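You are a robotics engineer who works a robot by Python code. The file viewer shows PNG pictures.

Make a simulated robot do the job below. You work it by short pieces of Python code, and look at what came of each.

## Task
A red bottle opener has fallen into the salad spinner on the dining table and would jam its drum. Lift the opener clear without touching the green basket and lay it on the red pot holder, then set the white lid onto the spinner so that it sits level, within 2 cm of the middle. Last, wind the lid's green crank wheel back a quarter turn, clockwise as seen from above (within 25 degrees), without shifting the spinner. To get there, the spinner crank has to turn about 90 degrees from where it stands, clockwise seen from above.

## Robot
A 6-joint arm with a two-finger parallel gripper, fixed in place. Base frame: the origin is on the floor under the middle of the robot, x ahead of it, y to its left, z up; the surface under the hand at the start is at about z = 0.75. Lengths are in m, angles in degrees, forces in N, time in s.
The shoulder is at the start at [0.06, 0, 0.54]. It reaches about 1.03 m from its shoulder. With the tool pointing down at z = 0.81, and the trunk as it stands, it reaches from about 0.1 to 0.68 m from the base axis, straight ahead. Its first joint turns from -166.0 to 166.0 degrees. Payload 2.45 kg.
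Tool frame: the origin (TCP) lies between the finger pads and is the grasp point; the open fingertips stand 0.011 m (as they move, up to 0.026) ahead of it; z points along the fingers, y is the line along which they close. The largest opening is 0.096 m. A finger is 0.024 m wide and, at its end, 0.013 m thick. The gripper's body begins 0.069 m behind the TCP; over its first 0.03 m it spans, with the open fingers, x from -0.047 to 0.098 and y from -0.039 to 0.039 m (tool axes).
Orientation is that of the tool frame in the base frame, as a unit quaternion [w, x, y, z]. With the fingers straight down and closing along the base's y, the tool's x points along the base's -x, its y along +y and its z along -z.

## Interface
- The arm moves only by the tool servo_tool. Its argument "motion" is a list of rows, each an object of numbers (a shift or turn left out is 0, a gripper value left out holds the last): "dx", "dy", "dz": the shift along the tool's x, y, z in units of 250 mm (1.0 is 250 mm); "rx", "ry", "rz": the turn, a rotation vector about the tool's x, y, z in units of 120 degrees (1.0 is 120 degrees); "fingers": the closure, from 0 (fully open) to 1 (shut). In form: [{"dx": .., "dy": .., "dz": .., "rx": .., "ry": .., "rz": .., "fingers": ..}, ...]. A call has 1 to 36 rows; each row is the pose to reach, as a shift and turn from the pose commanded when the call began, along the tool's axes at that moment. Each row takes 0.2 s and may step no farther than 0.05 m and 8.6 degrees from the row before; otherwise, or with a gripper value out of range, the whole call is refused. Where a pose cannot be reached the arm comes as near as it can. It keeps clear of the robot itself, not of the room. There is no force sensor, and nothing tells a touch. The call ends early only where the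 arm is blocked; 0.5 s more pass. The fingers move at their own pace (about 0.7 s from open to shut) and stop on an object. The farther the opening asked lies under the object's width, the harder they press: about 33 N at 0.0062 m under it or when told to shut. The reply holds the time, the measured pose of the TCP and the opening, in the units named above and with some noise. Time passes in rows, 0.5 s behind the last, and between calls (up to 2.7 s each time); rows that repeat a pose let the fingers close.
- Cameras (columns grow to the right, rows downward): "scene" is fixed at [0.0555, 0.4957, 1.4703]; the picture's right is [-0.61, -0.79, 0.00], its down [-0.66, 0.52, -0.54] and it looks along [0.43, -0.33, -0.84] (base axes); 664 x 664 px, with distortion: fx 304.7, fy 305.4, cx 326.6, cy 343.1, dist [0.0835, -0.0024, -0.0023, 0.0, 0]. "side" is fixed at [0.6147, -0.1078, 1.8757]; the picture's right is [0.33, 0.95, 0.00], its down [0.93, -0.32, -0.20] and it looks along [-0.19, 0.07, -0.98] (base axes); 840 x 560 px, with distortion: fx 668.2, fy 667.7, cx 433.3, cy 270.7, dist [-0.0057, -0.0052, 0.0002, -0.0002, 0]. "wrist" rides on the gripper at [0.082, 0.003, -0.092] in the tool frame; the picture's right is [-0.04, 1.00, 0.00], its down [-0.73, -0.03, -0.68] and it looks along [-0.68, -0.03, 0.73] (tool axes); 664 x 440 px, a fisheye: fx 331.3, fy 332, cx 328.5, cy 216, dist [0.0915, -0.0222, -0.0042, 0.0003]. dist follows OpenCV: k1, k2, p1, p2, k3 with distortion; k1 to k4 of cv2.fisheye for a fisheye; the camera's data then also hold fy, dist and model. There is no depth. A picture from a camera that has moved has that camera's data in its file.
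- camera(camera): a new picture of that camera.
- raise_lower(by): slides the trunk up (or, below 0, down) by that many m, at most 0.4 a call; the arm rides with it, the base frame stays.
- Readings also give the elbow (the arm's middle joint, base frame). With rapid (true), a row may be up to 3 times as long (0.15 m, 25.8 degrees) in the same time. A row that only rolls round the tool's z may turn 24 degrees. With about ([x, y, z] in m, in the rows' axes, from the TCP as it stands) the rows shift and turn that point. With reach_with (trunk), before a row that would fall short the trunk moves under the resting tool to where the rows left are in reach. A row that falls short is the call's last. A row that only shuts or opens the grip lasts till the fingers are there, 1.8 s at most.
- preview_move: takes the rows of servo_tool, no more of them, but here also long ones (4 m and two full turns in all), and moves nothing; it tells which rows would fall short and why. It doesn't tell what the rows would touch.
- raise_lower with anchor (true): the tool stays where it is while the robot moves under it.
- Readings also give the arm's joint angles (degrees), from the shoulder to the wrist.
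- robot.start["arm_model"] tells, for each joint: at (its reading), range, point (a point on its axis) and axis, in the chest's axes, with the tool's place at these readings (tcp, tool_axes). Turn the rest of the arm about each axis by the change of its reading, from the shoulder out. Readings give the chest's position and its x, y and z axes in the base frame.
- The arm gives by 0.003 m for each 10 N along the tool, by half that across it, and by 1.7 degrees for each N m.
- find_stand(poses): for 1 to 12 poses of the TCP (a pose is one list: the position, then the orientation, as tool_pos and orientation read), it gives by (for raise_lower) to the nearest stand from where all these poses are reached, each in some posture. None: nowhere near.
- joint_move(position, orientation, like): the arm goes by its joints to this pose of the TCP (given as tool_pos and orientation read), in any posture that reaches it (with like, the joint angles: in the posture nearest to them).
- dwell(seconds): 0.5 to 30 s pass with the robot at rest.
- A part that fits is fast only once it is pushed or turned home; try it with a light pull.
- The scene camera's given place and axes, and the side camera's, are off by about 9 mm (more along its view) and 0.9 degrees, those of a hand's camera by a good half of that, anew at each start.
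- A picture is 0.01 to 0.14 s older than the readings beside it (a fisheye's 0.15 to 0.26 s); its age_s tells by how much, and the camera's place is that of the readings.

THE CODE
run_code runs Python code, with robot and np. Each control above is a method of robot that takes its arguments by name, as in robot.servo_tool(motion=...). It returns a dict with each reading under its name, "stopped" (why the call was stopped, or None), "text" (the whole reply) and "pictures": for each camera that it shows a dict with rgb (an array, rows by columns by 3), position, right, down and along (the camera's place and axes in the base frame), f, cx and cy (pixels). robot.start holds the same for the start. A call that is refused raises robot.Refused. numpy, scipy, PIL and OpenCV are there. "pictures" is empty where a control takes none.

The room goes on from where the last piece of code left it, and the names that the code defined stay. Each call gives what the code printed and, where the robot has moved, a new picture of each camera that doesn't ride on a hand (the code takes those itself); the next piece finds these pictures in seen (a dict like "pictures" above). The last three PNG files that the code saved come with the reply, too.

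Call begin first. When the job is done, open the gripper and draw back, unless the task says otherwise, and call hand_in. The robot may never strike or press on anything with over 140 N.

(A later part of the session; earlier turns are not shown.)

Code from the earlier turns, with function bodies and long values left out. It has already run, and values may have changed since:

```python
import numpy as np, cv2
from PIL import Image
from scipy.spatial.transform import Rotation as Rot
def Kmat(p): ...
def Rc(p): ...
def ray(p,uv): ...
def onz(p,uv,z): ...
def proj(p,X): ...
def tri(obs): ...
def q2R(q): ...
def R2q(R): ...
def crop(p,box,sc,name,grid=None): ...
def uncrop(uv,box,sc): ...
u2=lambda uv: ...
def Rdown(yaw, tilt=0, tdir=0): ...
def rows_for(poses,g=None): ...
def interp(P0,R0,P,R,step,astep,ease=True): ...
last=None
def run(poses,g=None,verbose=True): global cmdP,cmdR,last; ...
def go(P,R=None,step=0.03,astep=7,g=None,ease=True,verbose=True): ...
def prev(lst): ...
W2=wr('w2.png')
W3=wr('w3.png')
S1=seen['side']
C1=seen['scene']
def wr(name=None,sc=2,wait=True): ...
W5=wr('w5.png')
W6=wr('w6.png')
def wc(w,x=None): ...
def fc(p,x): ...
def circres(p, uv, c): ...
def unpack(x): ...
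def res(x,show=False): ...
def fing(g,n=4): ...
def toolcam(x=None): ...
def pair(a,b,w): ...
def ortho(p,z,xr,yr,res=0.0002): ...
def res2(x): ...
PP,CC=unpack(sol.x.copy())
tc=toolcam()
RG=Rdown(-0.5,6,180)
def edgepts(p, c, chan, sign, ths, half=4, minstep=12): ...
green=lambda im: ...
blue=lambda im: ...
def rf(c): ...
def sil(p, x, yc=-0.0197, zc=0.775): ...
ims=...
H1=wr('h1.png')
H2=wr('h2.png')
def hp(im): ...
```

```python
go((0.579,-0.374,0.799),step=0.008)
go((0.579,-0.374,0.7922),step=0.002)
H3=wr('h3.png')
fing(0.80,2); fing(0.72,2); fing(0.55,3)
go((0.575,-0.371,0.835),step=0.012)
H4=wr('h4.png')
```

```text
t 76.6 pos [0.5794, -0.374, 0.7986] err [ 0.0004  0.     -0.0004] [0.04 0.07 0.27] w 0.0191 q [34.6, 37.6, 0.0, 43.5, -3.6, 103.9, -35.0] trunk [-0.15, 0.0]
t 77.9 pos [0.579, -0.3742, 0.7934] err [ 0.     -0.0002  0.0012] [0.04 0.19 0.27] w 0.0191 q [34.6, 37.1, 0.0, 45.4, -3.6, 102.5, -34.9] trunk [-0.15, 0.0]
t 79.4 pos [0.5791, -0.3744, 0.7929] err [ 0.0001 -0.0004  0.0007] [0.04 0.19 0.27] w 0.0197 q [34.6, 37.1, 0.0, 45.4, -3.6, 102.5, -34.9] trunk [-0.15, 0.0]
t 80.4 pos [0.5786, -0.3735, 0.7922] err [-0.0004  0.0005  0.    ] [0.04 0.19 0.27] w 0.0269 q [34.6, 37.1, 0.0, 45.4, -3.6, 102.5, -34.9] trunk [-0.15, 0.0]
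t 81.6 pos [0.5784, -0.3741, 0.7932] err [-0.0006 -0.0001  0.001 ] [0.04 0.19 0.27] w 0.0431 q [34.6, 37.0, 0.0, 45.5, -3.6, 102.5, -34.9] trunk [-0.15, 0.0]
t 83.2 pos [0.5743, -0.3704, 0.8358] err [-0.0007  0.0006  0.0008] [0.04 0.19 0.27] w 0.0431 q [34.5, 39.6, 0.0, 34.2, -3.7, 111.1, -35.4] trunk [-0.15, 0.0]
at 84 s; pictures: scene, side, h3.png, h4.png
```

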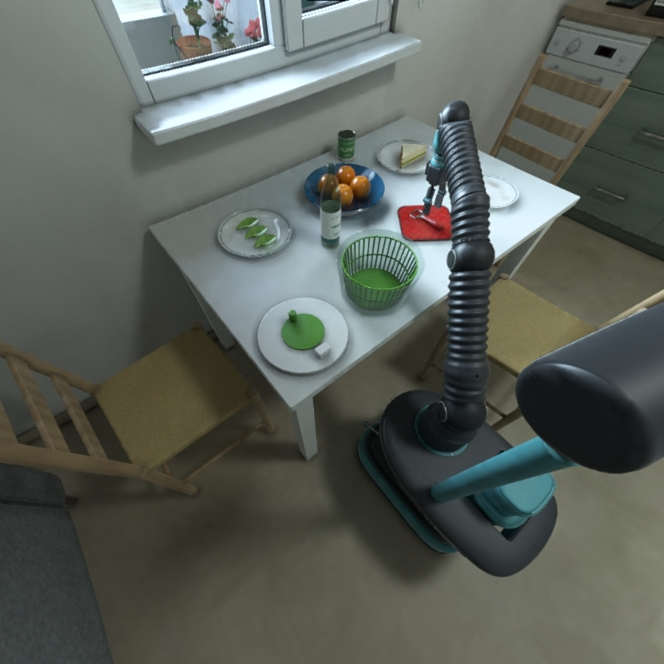

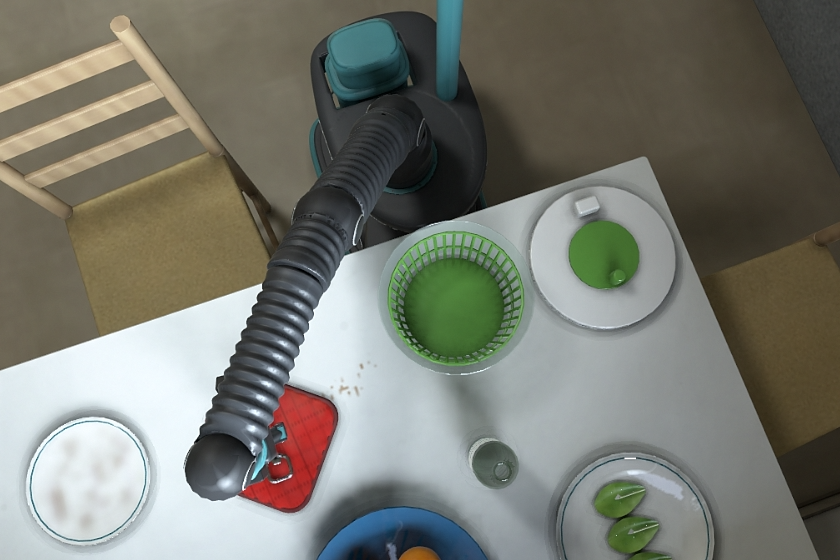

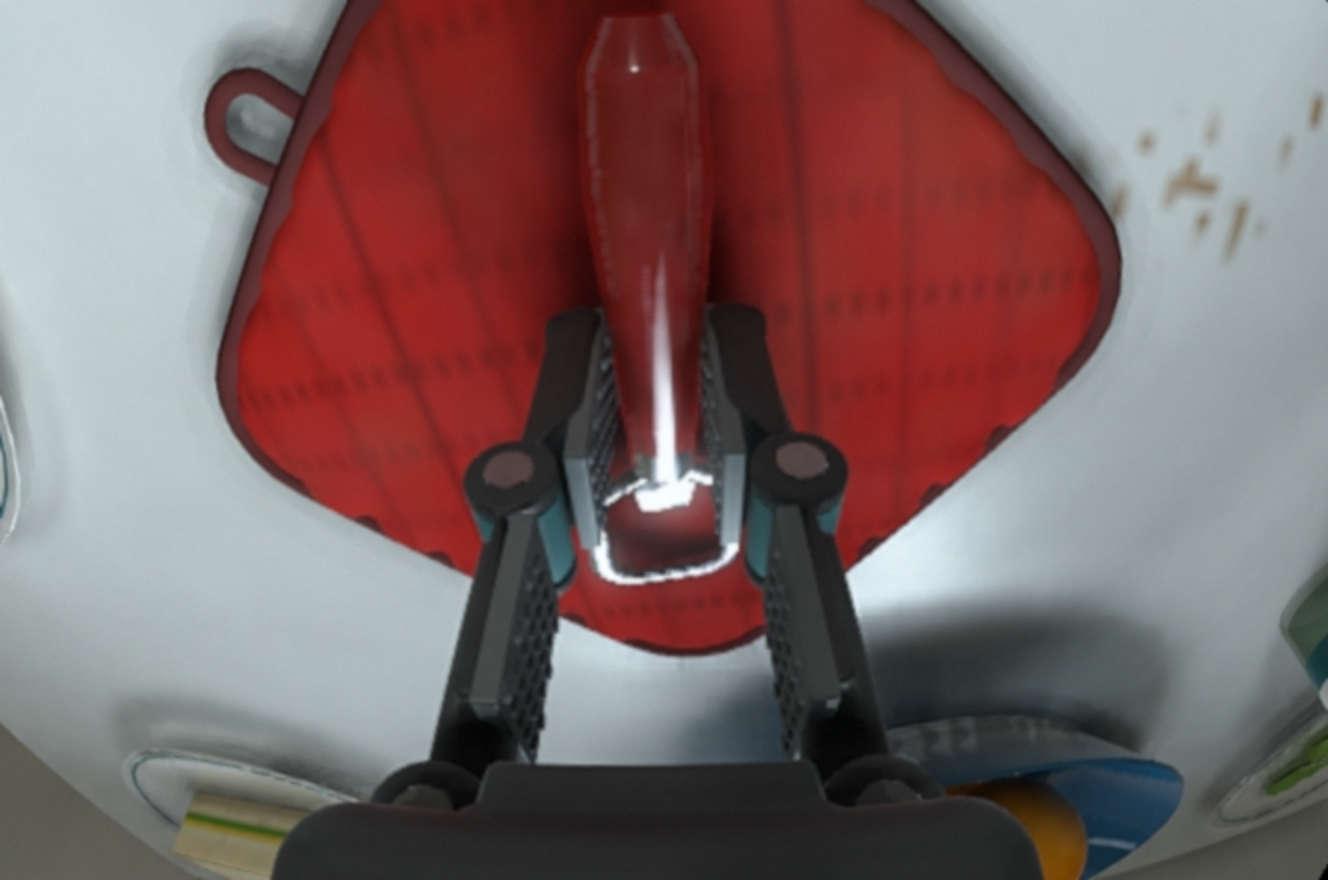

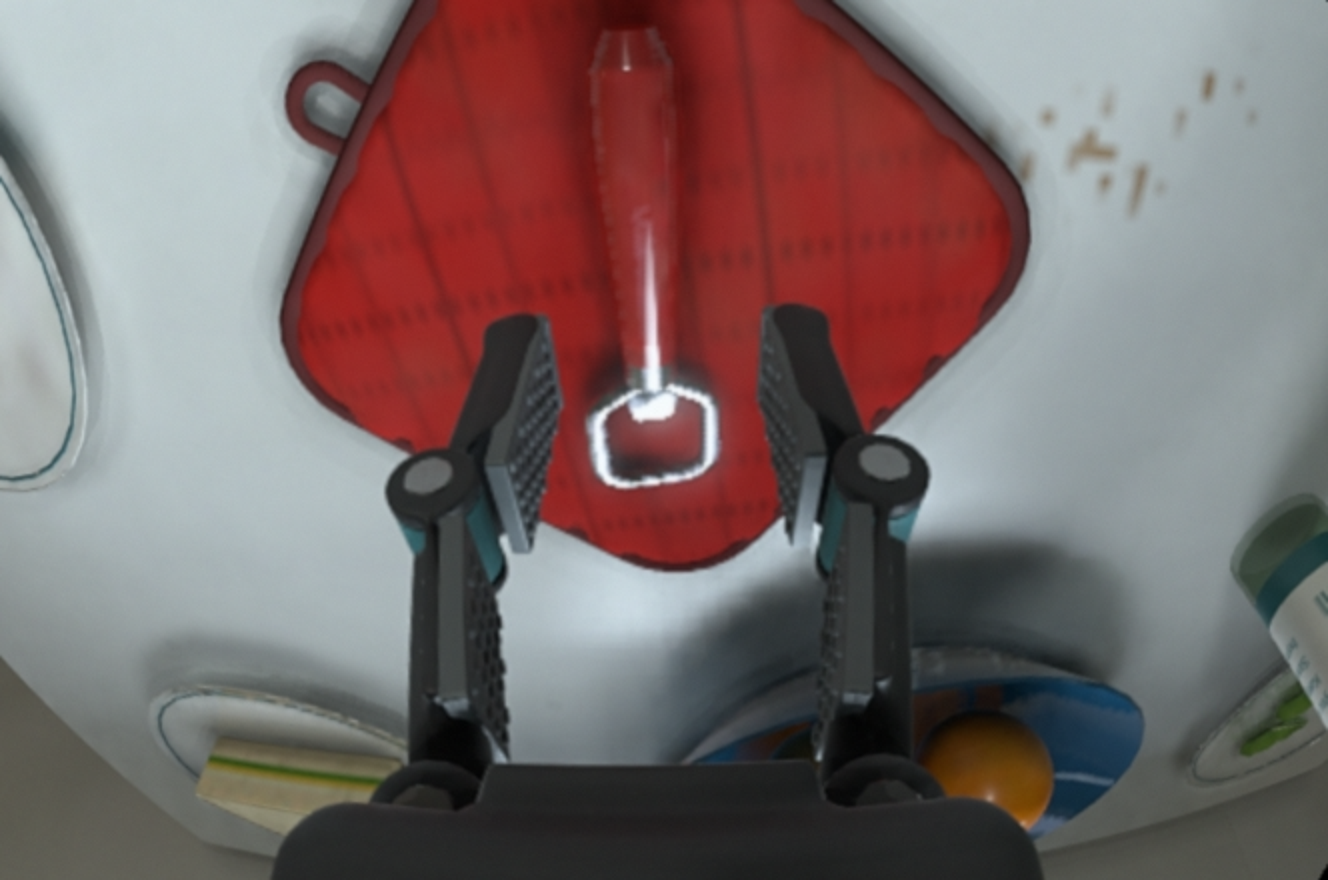

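```python
go((0.47,-0.28,0.93),Rdown(0),step=0.035)
go((0.42,0.0,0.96),step=0.04)
go((0.36,0.25,0.94),step=0.04,g=0.0)
go((0.345,0.25,0.83),step=0.02); L1=wr('l1.png')
go((0.385,0.25,0.88),step=0.02)
go((0.385,0.28,0.86),Rdown(-90),step=0.02); L2=wr('l2.png')
go((0.40,0.25,0.87),Rdown(-130),step=0.02); L3=wr('l3.png')
```

```text
t 85.7 pos [0.4705, -0.2807, 0.9304] err [ 0.0005 -0.0007  0.0004] [-0.11  0.23 -0.34] w 0.0431 q [34.2, 13.9, 0.0, 60.5, -0.2, 105.8, -34.0] trunk [-0.15, 0.0]
t 88.4 pos [0.4197, 0.0004, 0.9602] err [-0.0003  0.0004  0.0002] [-0.   -0.11  0.23] w 0.0431 q [-0.1, -5.0, 0.0, 78.3, 0.0, 106.6, -0.1] trunk [-0.15, 0.0]
t 90.8 pos [0.3608, 0.2507, 0.9394] err [ 0.0008  0.0007 -0.0006] [-0.34 -0.11  0.11] w 0.0955 q [-39.9, -1.7, 0.0, 78.2, -0.3, 103.7, 39.7] trunk [-0.15, 0.0]
t 93.1 pos [0.3454, 0.251, 0.829] err [ 0.0004  0.001  -0.001 ] [-0.23 -0.11  0.11] w 0.0955 q [-41.5, -6.3, 0.0, 99.5, -0.2, 86.9, 41.3] trunk [-0.15, 0.0]
t 95.0 pos [0.3859, 0.2488, 0.8822] err [ 0.0009 -0.0012  0.0022] [-0.23 -0.    0.11] w 0.0955 q [-37.5, -1.2, 0.0, 86.7, -0.2, 94.6, 37.3] trunk [-0.15, 0.0]
t 99.3 pos [0.3845, 0.2808, 0.8612] err [-0.0005  0.0008  0.0012] [-0.  0. -0.] w 0.0955 q [-40.7, 0.9, 0.0, 87.4, 0.1, 91.7, 130.7] trunk [-0.15, 0.0]
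t 102.1 pos [0.4007, 0.2514, 0.8705] err [0.0007 0.0014 0.0005] [ 0.05 -0.1  -0.1 ] w 0.0955 q [-36.3, 0.1, 0.0, 86.9, 0.0, 92.9, 166.4] trunk [-0.15, 0.0]
at 103 s; pictures: scene, side, l1.png, l2.png, l3.png
```

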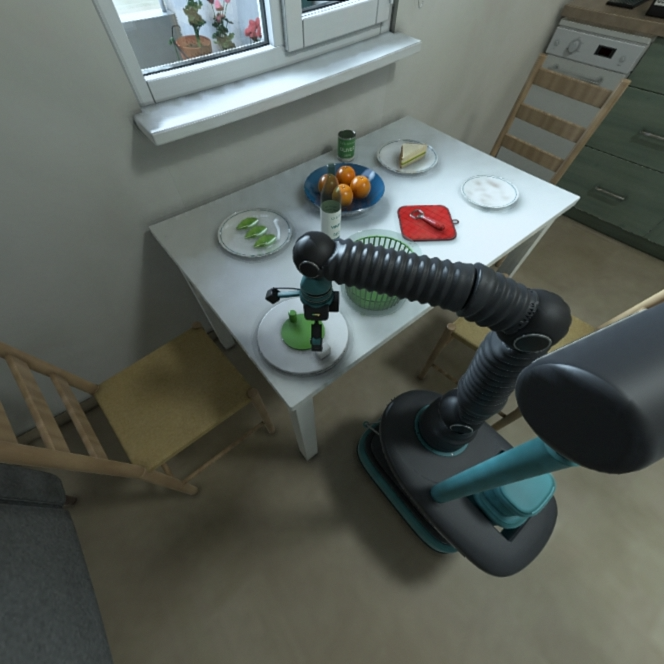

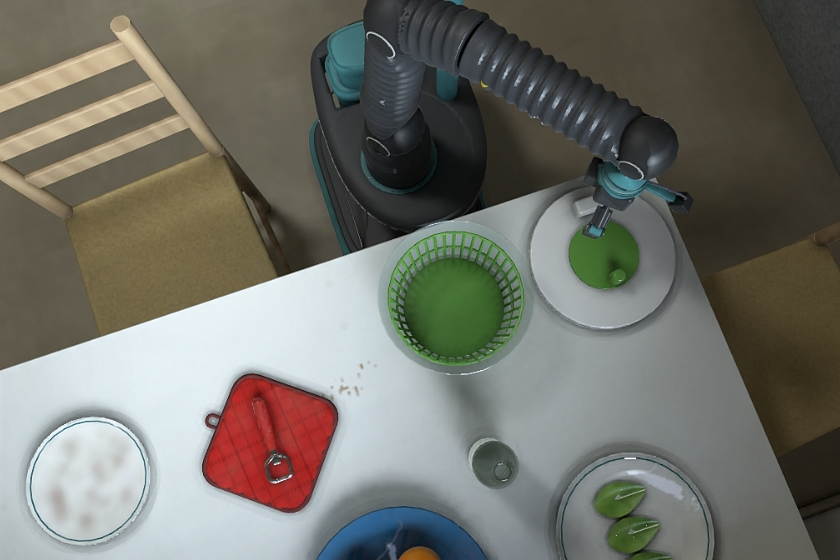

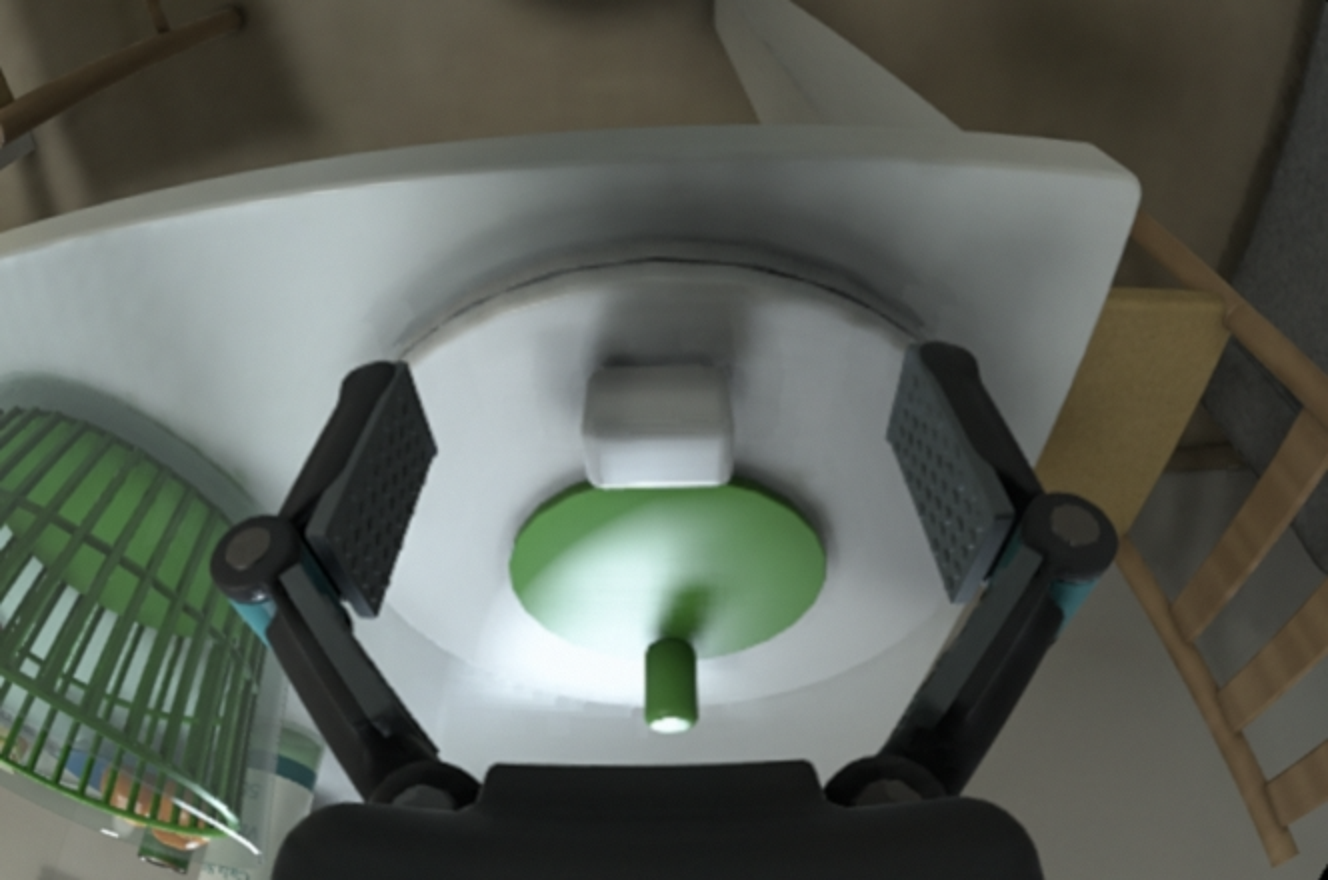

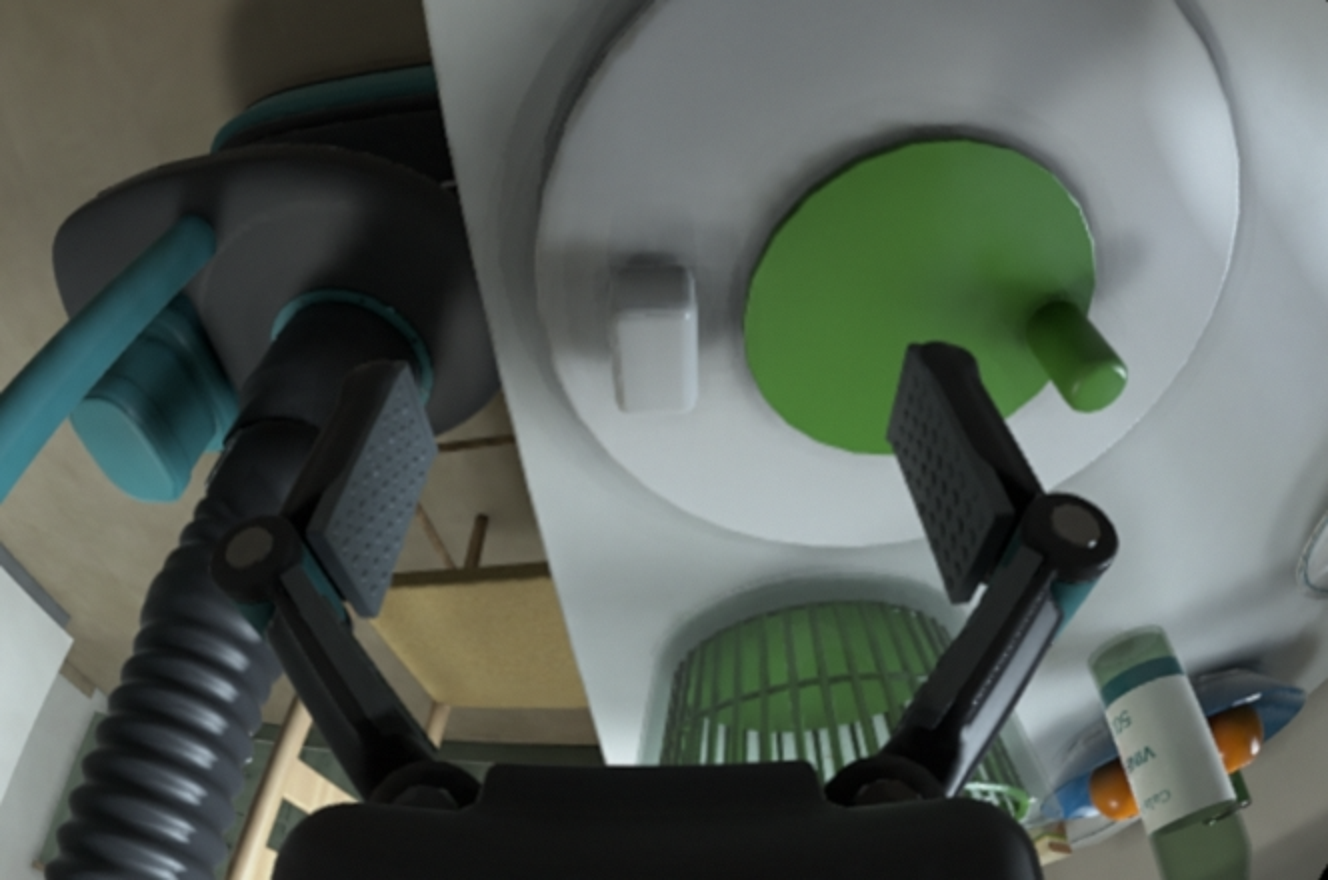

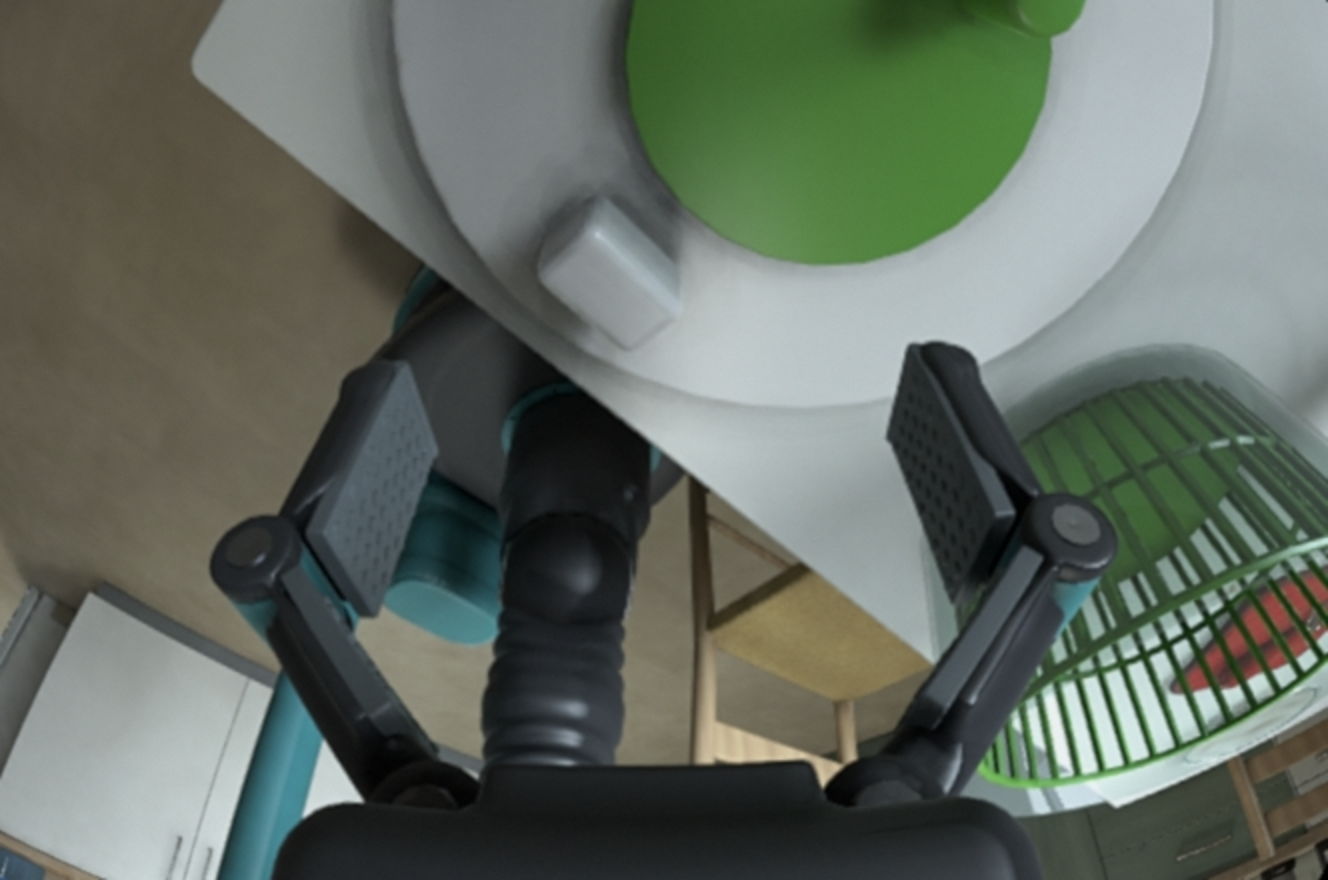

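```python
print('top corner -x,-y',tri([(wc(L1),u2((584,432))),(wc(L2),u2((620,413))),(wc(L3),u2((628,352)))]))
print('top corner +x,-y',tri([(wc(L1),u2((597,489))),(wc(L2),u2((696,410))),(wc(L3),u2((684,310)))]))
print('top corner +x,+y',tri([(wc(L1),u2((730,485))),(wc(L2),u2((697,310))),(wc(L3),u2((598,229)))]))
print('top corner -x,+y',tri([(wc(L1),u2((734,428))),(wc(L2),u2((612,312))),(wc(L3),u2((535,272)))]))
print('bot corner +x,+y',tri([(wc(L2),u2((692,262))),(wc(L3),u2((603,194)))]))
print('bot corner -x,+y',tri([(wc(L1),u2((724,364))),(wc(L2),u2((614,265)))]))
def overlay(p,curves,box,sc):
    x0,y0,x1,y1=box
    im=cv2.resize(p['rgb'][y0:y1,x0:x1],None,fx=sc,fy=sc,interpolation=cv2.INTER_CUBIC).copy()
    for X,col in curves:
        U=(proj(p,X)-np.array([x0,y0])+.5)*sc-.5
        for u in np.atleast_2d(U): cv2.circle(im,(int(round(u[0])),int(round(u[1]))),1,col,-1)
    return im
def ring(c,n=120):
    th=np.linspace(0,2*np.pi,n); return np.c_[c[0]+c[3]*np.cos(th),c[1]+c[3]*np.sin(th),np.full(n,c[2])]
cur=[(ring(CC['lid']),(255,0,0)),(ring([.4703,.25,.7505,.112]),(0,0,255)),(ring([.4703,.25,.764,.124]),(255,255,0)),(ring(CC['wheel']),(255,0,255))]
im=overlay(wc(L1),cur,(170,90,490,380),4); im=np.clip(im.astype(float)*1.4,0,255).astype(np.uint8)
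Image.fromarray(im).save('o.png')
for uv in [(665,241),(665,260),(665,280)]:
    print([np.round(0.4703-onz(wc(L1),u2(uv),z)[0],4) for z in (0.7505,0.76,0.765,0.77)])
```

```text
top corner -x,-y (array([0.3721, 0.2326, 0.7979]), [array([ 1.7, -0.8]), array([-0. ,  0.2]), array([1.1, 0.8])])
top corner +x,-y (array([0.3945, 0.2329, 0.7976]), [array([0.4, 0.4]), array([-1.2, -0.1]), array([ 1.1, -0.3])])
top corner +x,+y (array([0.3946, 0.2684, 0.7978]), [array([-1.2,  1.2]), array([-1.9,  0. ]), array([-0.1, -1.8])])
top corner -x,+y (array([0.3725, 0.2698, 0.7984]), [array([0.9, 0.3]), array([-0.7, -1. ]), array([1.5, 0.9])])
bot corner +x,+y (array([0.3947, 0.269 , 0.7738]), [array([-1.2,  1.8]), array([-0.2, -2.2])])
bot corner -x,+y (array([0.3721, 0.2689, 0.7718]), [array([ 0.3, -0.3]), array([0.2, 0.3])])
[np.float64(0.1257), np.float64(0.1303), np.float64(0.1328), np.float64(0.1352)]
[np.float64(0.1197), np.float64(0.1247), np.float64(0.1273), np.float64(0.1299)]
[np.float64(0.1132), np.float64(0.1185), np.float64(0.1213), np.float64(0.1242)]
at 103 s; pictures: o.png
```

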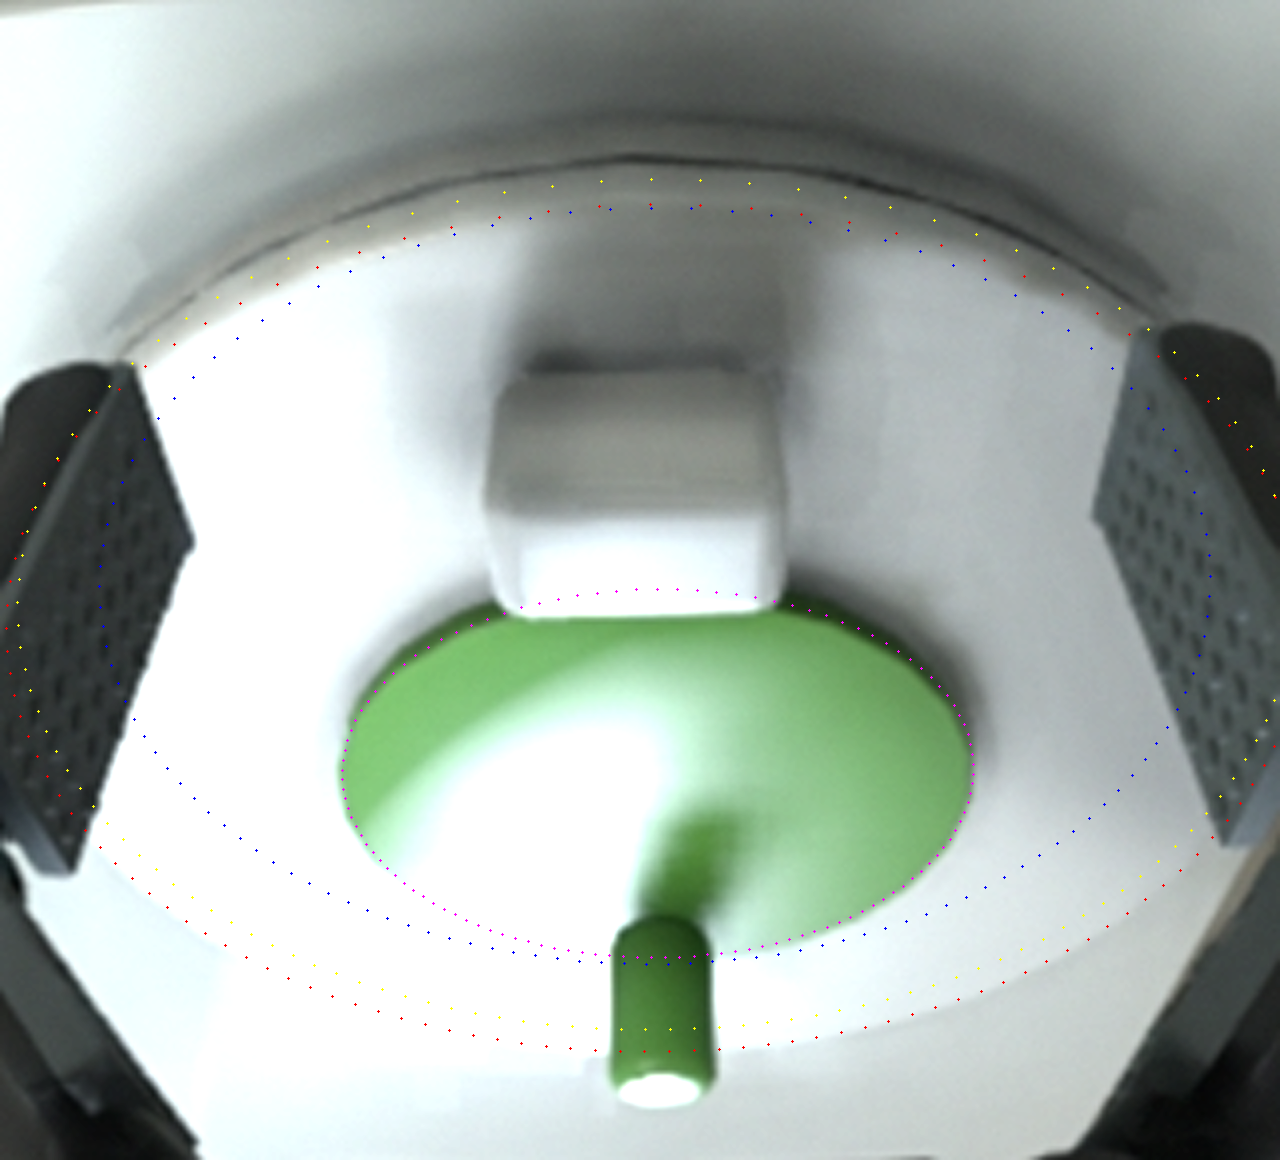

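```python
print('chair post top',onz(S1,(120,25),0.9),onz(S1,(120,25),1.0),'seat corner',onz(S1,(215,155),0.46))
print('left chair',onz(C1,(247,385),0.46),onz(C1,(196,328),0.46))
Rl=Rdown(10,30,10)
prev([((0.36,0.25,0.88),Rdown(0)),((0.31,0.24,0.86),Rl),((0.29,0.235,0.785),Rl)])
go((0.36,0.25,0.885),Rdown(0),step=0.02)
go((0.31,0.24,0.86),Rl,step=0.02)
print(last['elbow'])
```

```text
chair post top [-0.128  -0.3894  0.9   ] [-0.0519 -0.3605  1.    ] seat corner [-0.0757 -0.3893  0.46  ]
left chair [0.6057 0.4314 0.46  ] [0.9498 0.4647 0.46  ]
every row is in reach
t 108.4 pos [0.3611, 0.2508, 0.8842] err [ 0.0011  0.0008 -0.0008] [-0.    0.11 -0.  ] w 0.0955 q [-39.8, -3.9, 0.0, 88.9, 0.1, 95.1, 39.8] trunk [-0.15, 0.0]
t 110.3 pos [0.309, 0.2406, 0.8591] err [-0.001   0.0006 -0.0009] [0.01 0.23 0.1 ] w 0.0955 q [-57.4, -22.6, 0.0, 112.9, -22.9, 70.0, 51.4] trunk [-0.15, 0.0]
[-0.0051, -0.104, 1.0136]
at 110 s; pictures: scene, side
```

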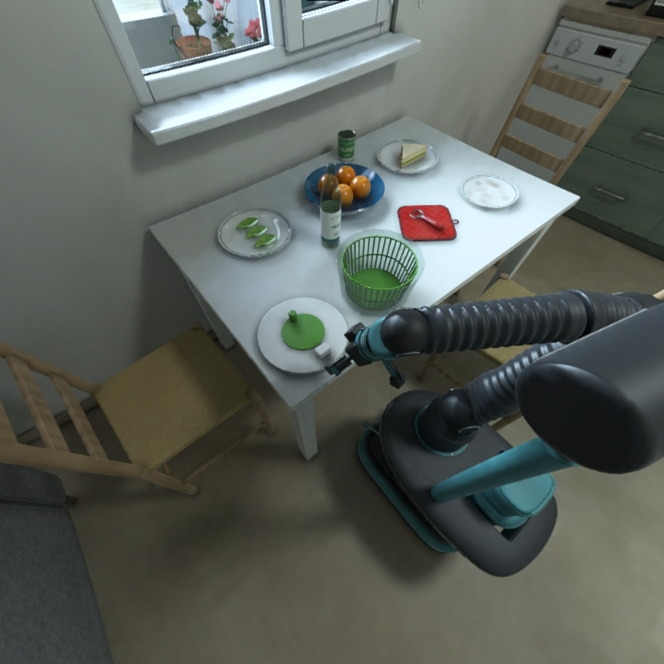

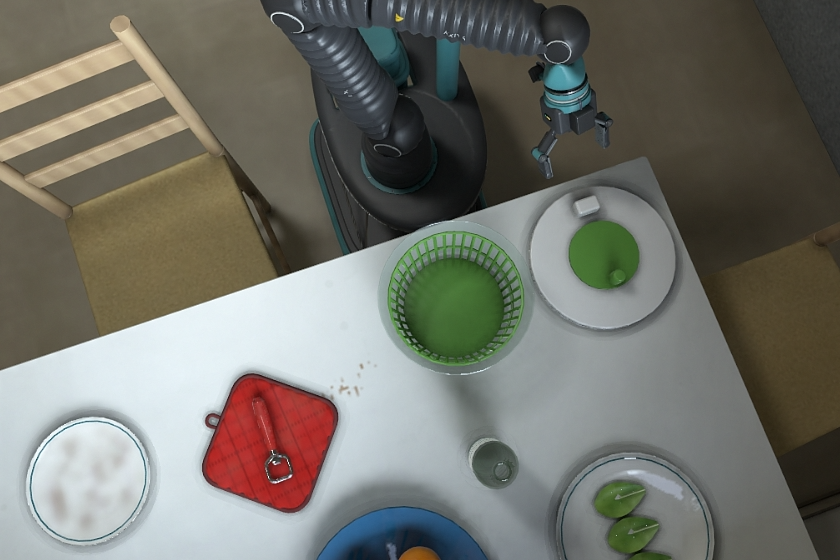

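```python
go((0.30,0.24,0.78),Rl,step=0.015); print(last['elbow'])
L4=wr('l4.png')
cur=[(ring(CC['lid']),(255,0,0)),(ring([.4703,.25,.7505,.124]),(0,0,255)),(ring([.4703,.25,.76,.124]),(255,255,0))]
im=overlay(wc(L4),cur,(170,150,490,380),4)
Image.fromarray(im).save('o.png')
```

```text
t 112.4 pos [0.3, 0.239, 0.7785] err [ 0.     -0.001  -0.0015] [-0.01  0.08  0.22] w 0.0955 q [-59.3, -23.3, 0.0, 125.4, -25.8, 60.0, 58.6] trunk [-0.15, 0.0]
[-0.0066, -0.11, 1.0129]
at 113 s; pictures: scene, side, l4.png, o.png
```

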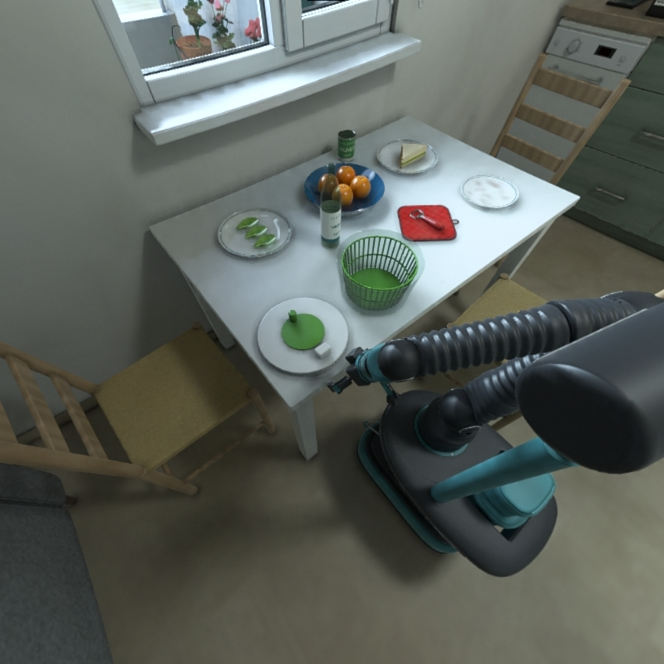

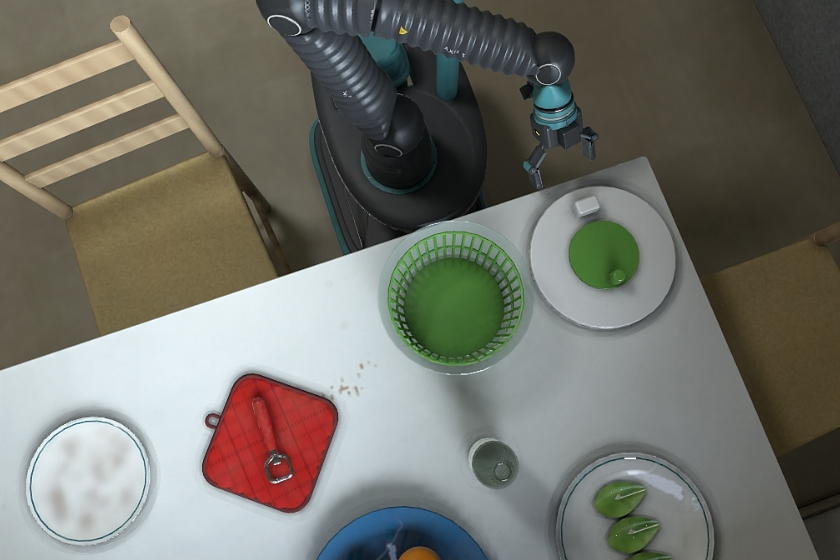

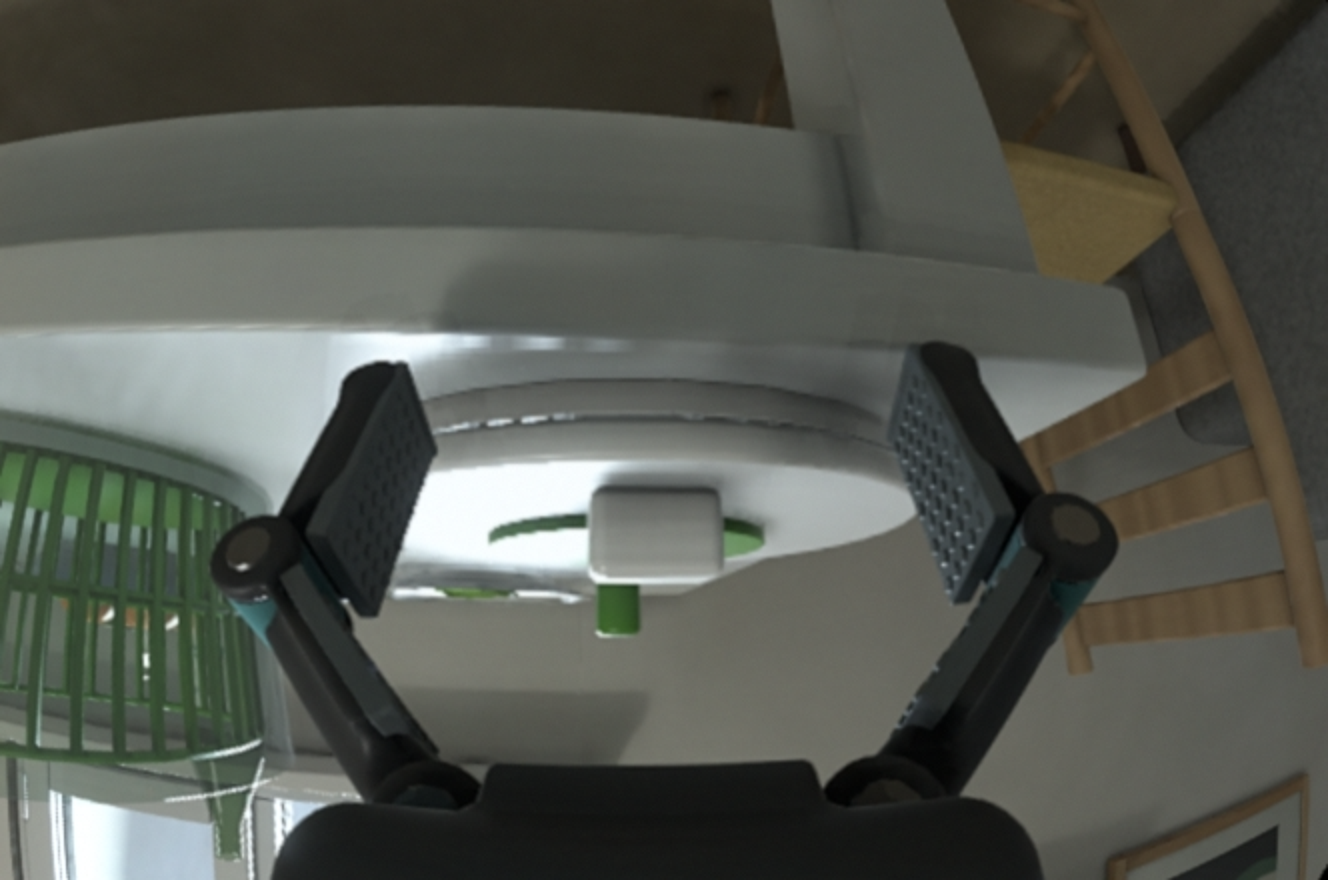

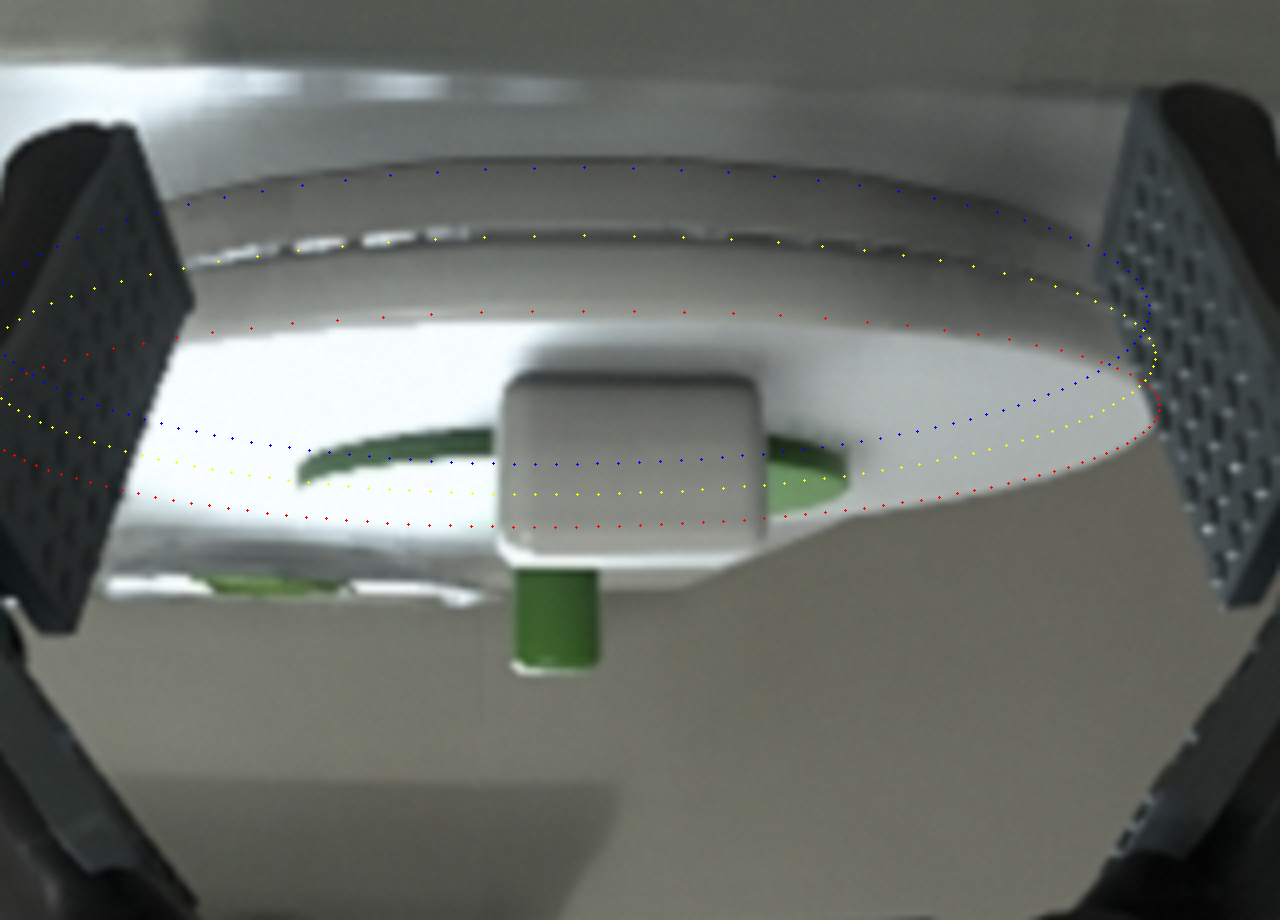

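```python
go((0.31,0.24,0.87),Rl,step=0.02)
go((0.3835,0.2503,0.87),Rdown(0),step=0.02,g=0.35)
L5=wr()
go((0.3835,0.2503,0.81),step=0.012)
go((0.3835,0.2503,0.7985),step=0.004)
L6=wr('l6.png')
cur=[(ring(CC['lid']),(255,0,0)),(ring(CC['wheel']),(255,0,255))]
Image.fromarray(overlay(wc(L6),cur,(0,0,664,440),2)).save('l6.png')
```

```text
t 114.6 pos [0.3091, 0.2393, 0.8681] err [-0.0009 -0.0007 -0.0019] [0.02 0.09 0.11] w 0.0955 q [-57.5, -22.5, 0.0, 111.5, -22.8, 71.2, 51.0] trunk [-0.15, 0.0]
t 116.4 pos [0.384, 0.2504, 0.87] err [0.0005 0.0001 0.    ] [-0.    0.23  0.11] w 0.0628 q [-37.6, -1.5, 0.0, 88.6, 0.1, 93.1, 37.4] trunk [-0.15, 0.0]
t 118.8 pos [0.3833, 0.2512, 0.8089] err [-0.0002  0.0009 -0.0011] [-0.11  0.23  0.11] w 0.0628 q [-37.8, -2.1, 0.0, 98.3, 0.1, 84.0, 37.5] trunk [-0.15, 0.0]
t 120.2 pos [0.3835, 0.2521, 0.7987] err [0.     0.0018 0.0002] [-0.11  0.23  0.11] w 0.0628 q [-37.8, -2.2, 0.0, 100.0, 0.1, 82.3, 37.5] trunk [-0.15, 0.0]
at 121 s; pictures: scene, side, l6.png
```

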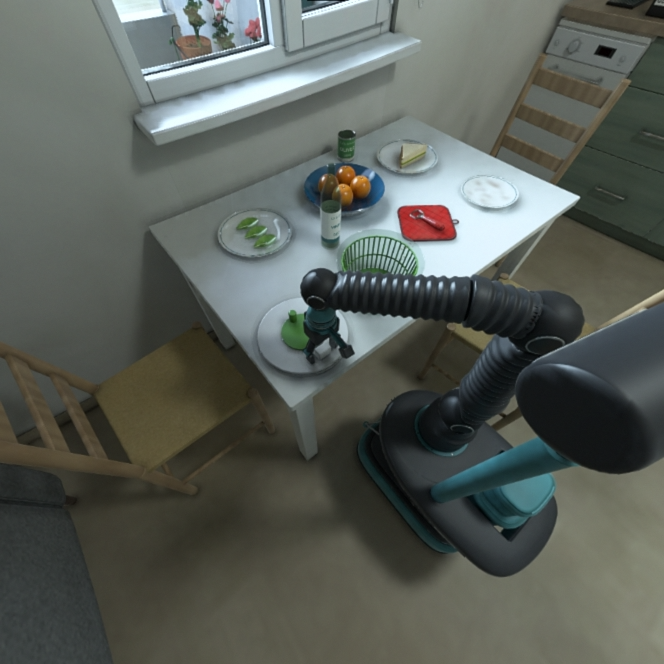

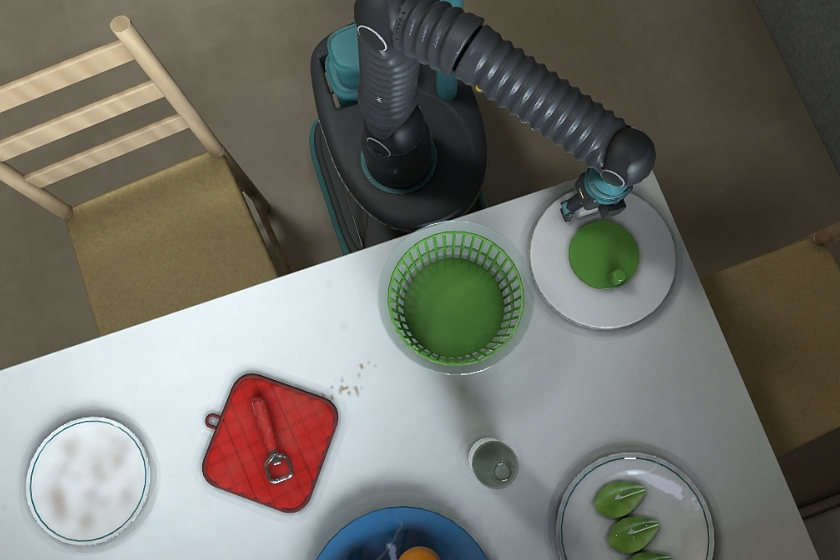

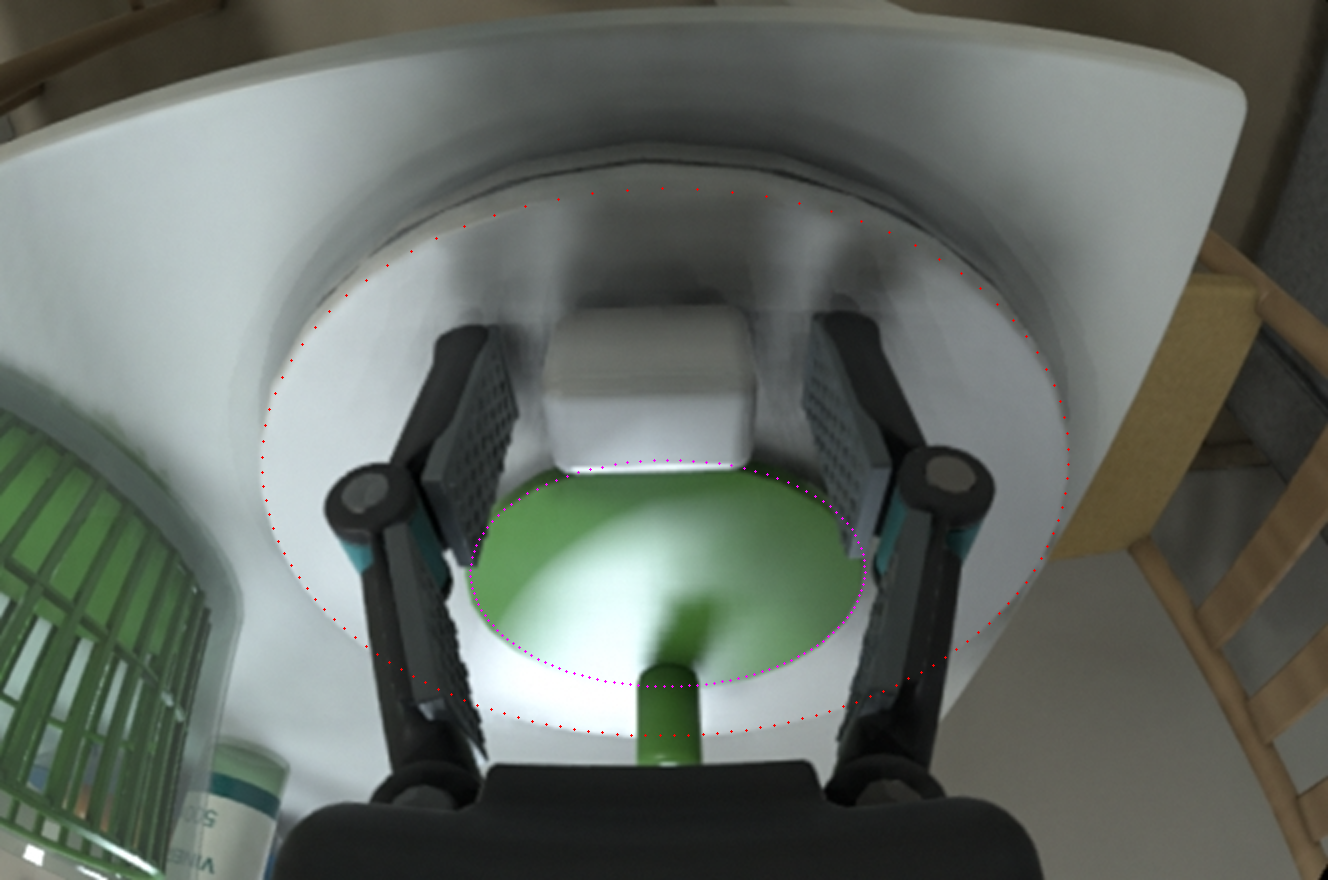

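```python
go((0.3835,0.2490,0.7980),step=0.001)
fing(0.55,2); fing(0.62,2); fing(0.70,2); r=fing(1.0,3)
L7=wr('l7.png')
go((0.3835,0.2490,0.812),step=0.003)
L8=wr('l8.png')
def lidfit(w,c0,chan=green,show=True):
    pass
# lid model in the tool frame from L7
def toT(w,X):
    p=wc(w); Rt=Rc(p).T@Rc(tc); Pt=p['position']-Rt@tc['position']; return (np.atleast_2d(X)-Pt)@Rt
ringsT=[(toT(L7,ring(CC['lid'])),(255,0,0)),(toT(L7,ring(CC['wheel'])),(255,0,255))]
def ovT(w,name):
    q=dict(tc); q['rgb']=w['rgb']; Image.fromarray(overlay(q,ringsT,(0,0,664,440),2)).save(name)
ovT(L7,'l7.png'); ovT(L8,'l8.png')
```

```text
t 121.6 pos [0.3834, 0.2491, 0.7981] err [-0.0001  0.0001  0.0001] [-0.    0.11  0.11] w 0.0628 q [-37.6, -2.4, 0.0, 100.2, 0.1, 82.3, 37.3] trunk [-0.15, 0.0]
t 122.6 pos [0.3835, 0.2493, 0.7979] err [ 0.      0.0003 -0.0001] [-0.    0.11  0.11] w 0.0425 q [-37.6, -2.4, 0.0, 100.3, 0.1, 82.2, 37.4] trunk [-0.15, 0.0]
t 123.6 pos [0.3832, 0.2496, 0.7976] err [-0.0003  0.0006 -0.0004] [-0.    0.11  0.11] w 0.0398 q [-37.6, -2.4, 0.0, 100.1, 0.0, 82.4, 37.4] trunk [-0.15, 0.0]
t 124.6 pos [0.3831, 0.2497, 0.7976] err [-0.0004  0.0007 -0.0004] [-0.    0.11  0.11] w 0.0398 q [-37.6, -2.4, 0.0, 100.1, 0.1, 82.4, 37.4] trunk [-0.15, 0.0]
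t 125.4 pos [0.3831, 0.2497, 0.7976] err [-0.0004  0.0007 -0.0004] [-0.    0.11  0.11] w 0.0398 q [-37.6, -2.4, 0.0, 100.1, 0.1, 82.4, 37.4] trunk [-0.15, 0.0]
t 127.6 pos [0.3839, 0.2493, 0.8121] err [0.0004 0.0003 0.0001] [-0.    0.    0.23] w 0.0398 q [-37.6, -2.4, 0.0, 98.3, 0.0, 84.1, 37.4] trunk [-0.15, 0.0]
at 128 s; pictures: scene, side, l7.png, l8.png
```

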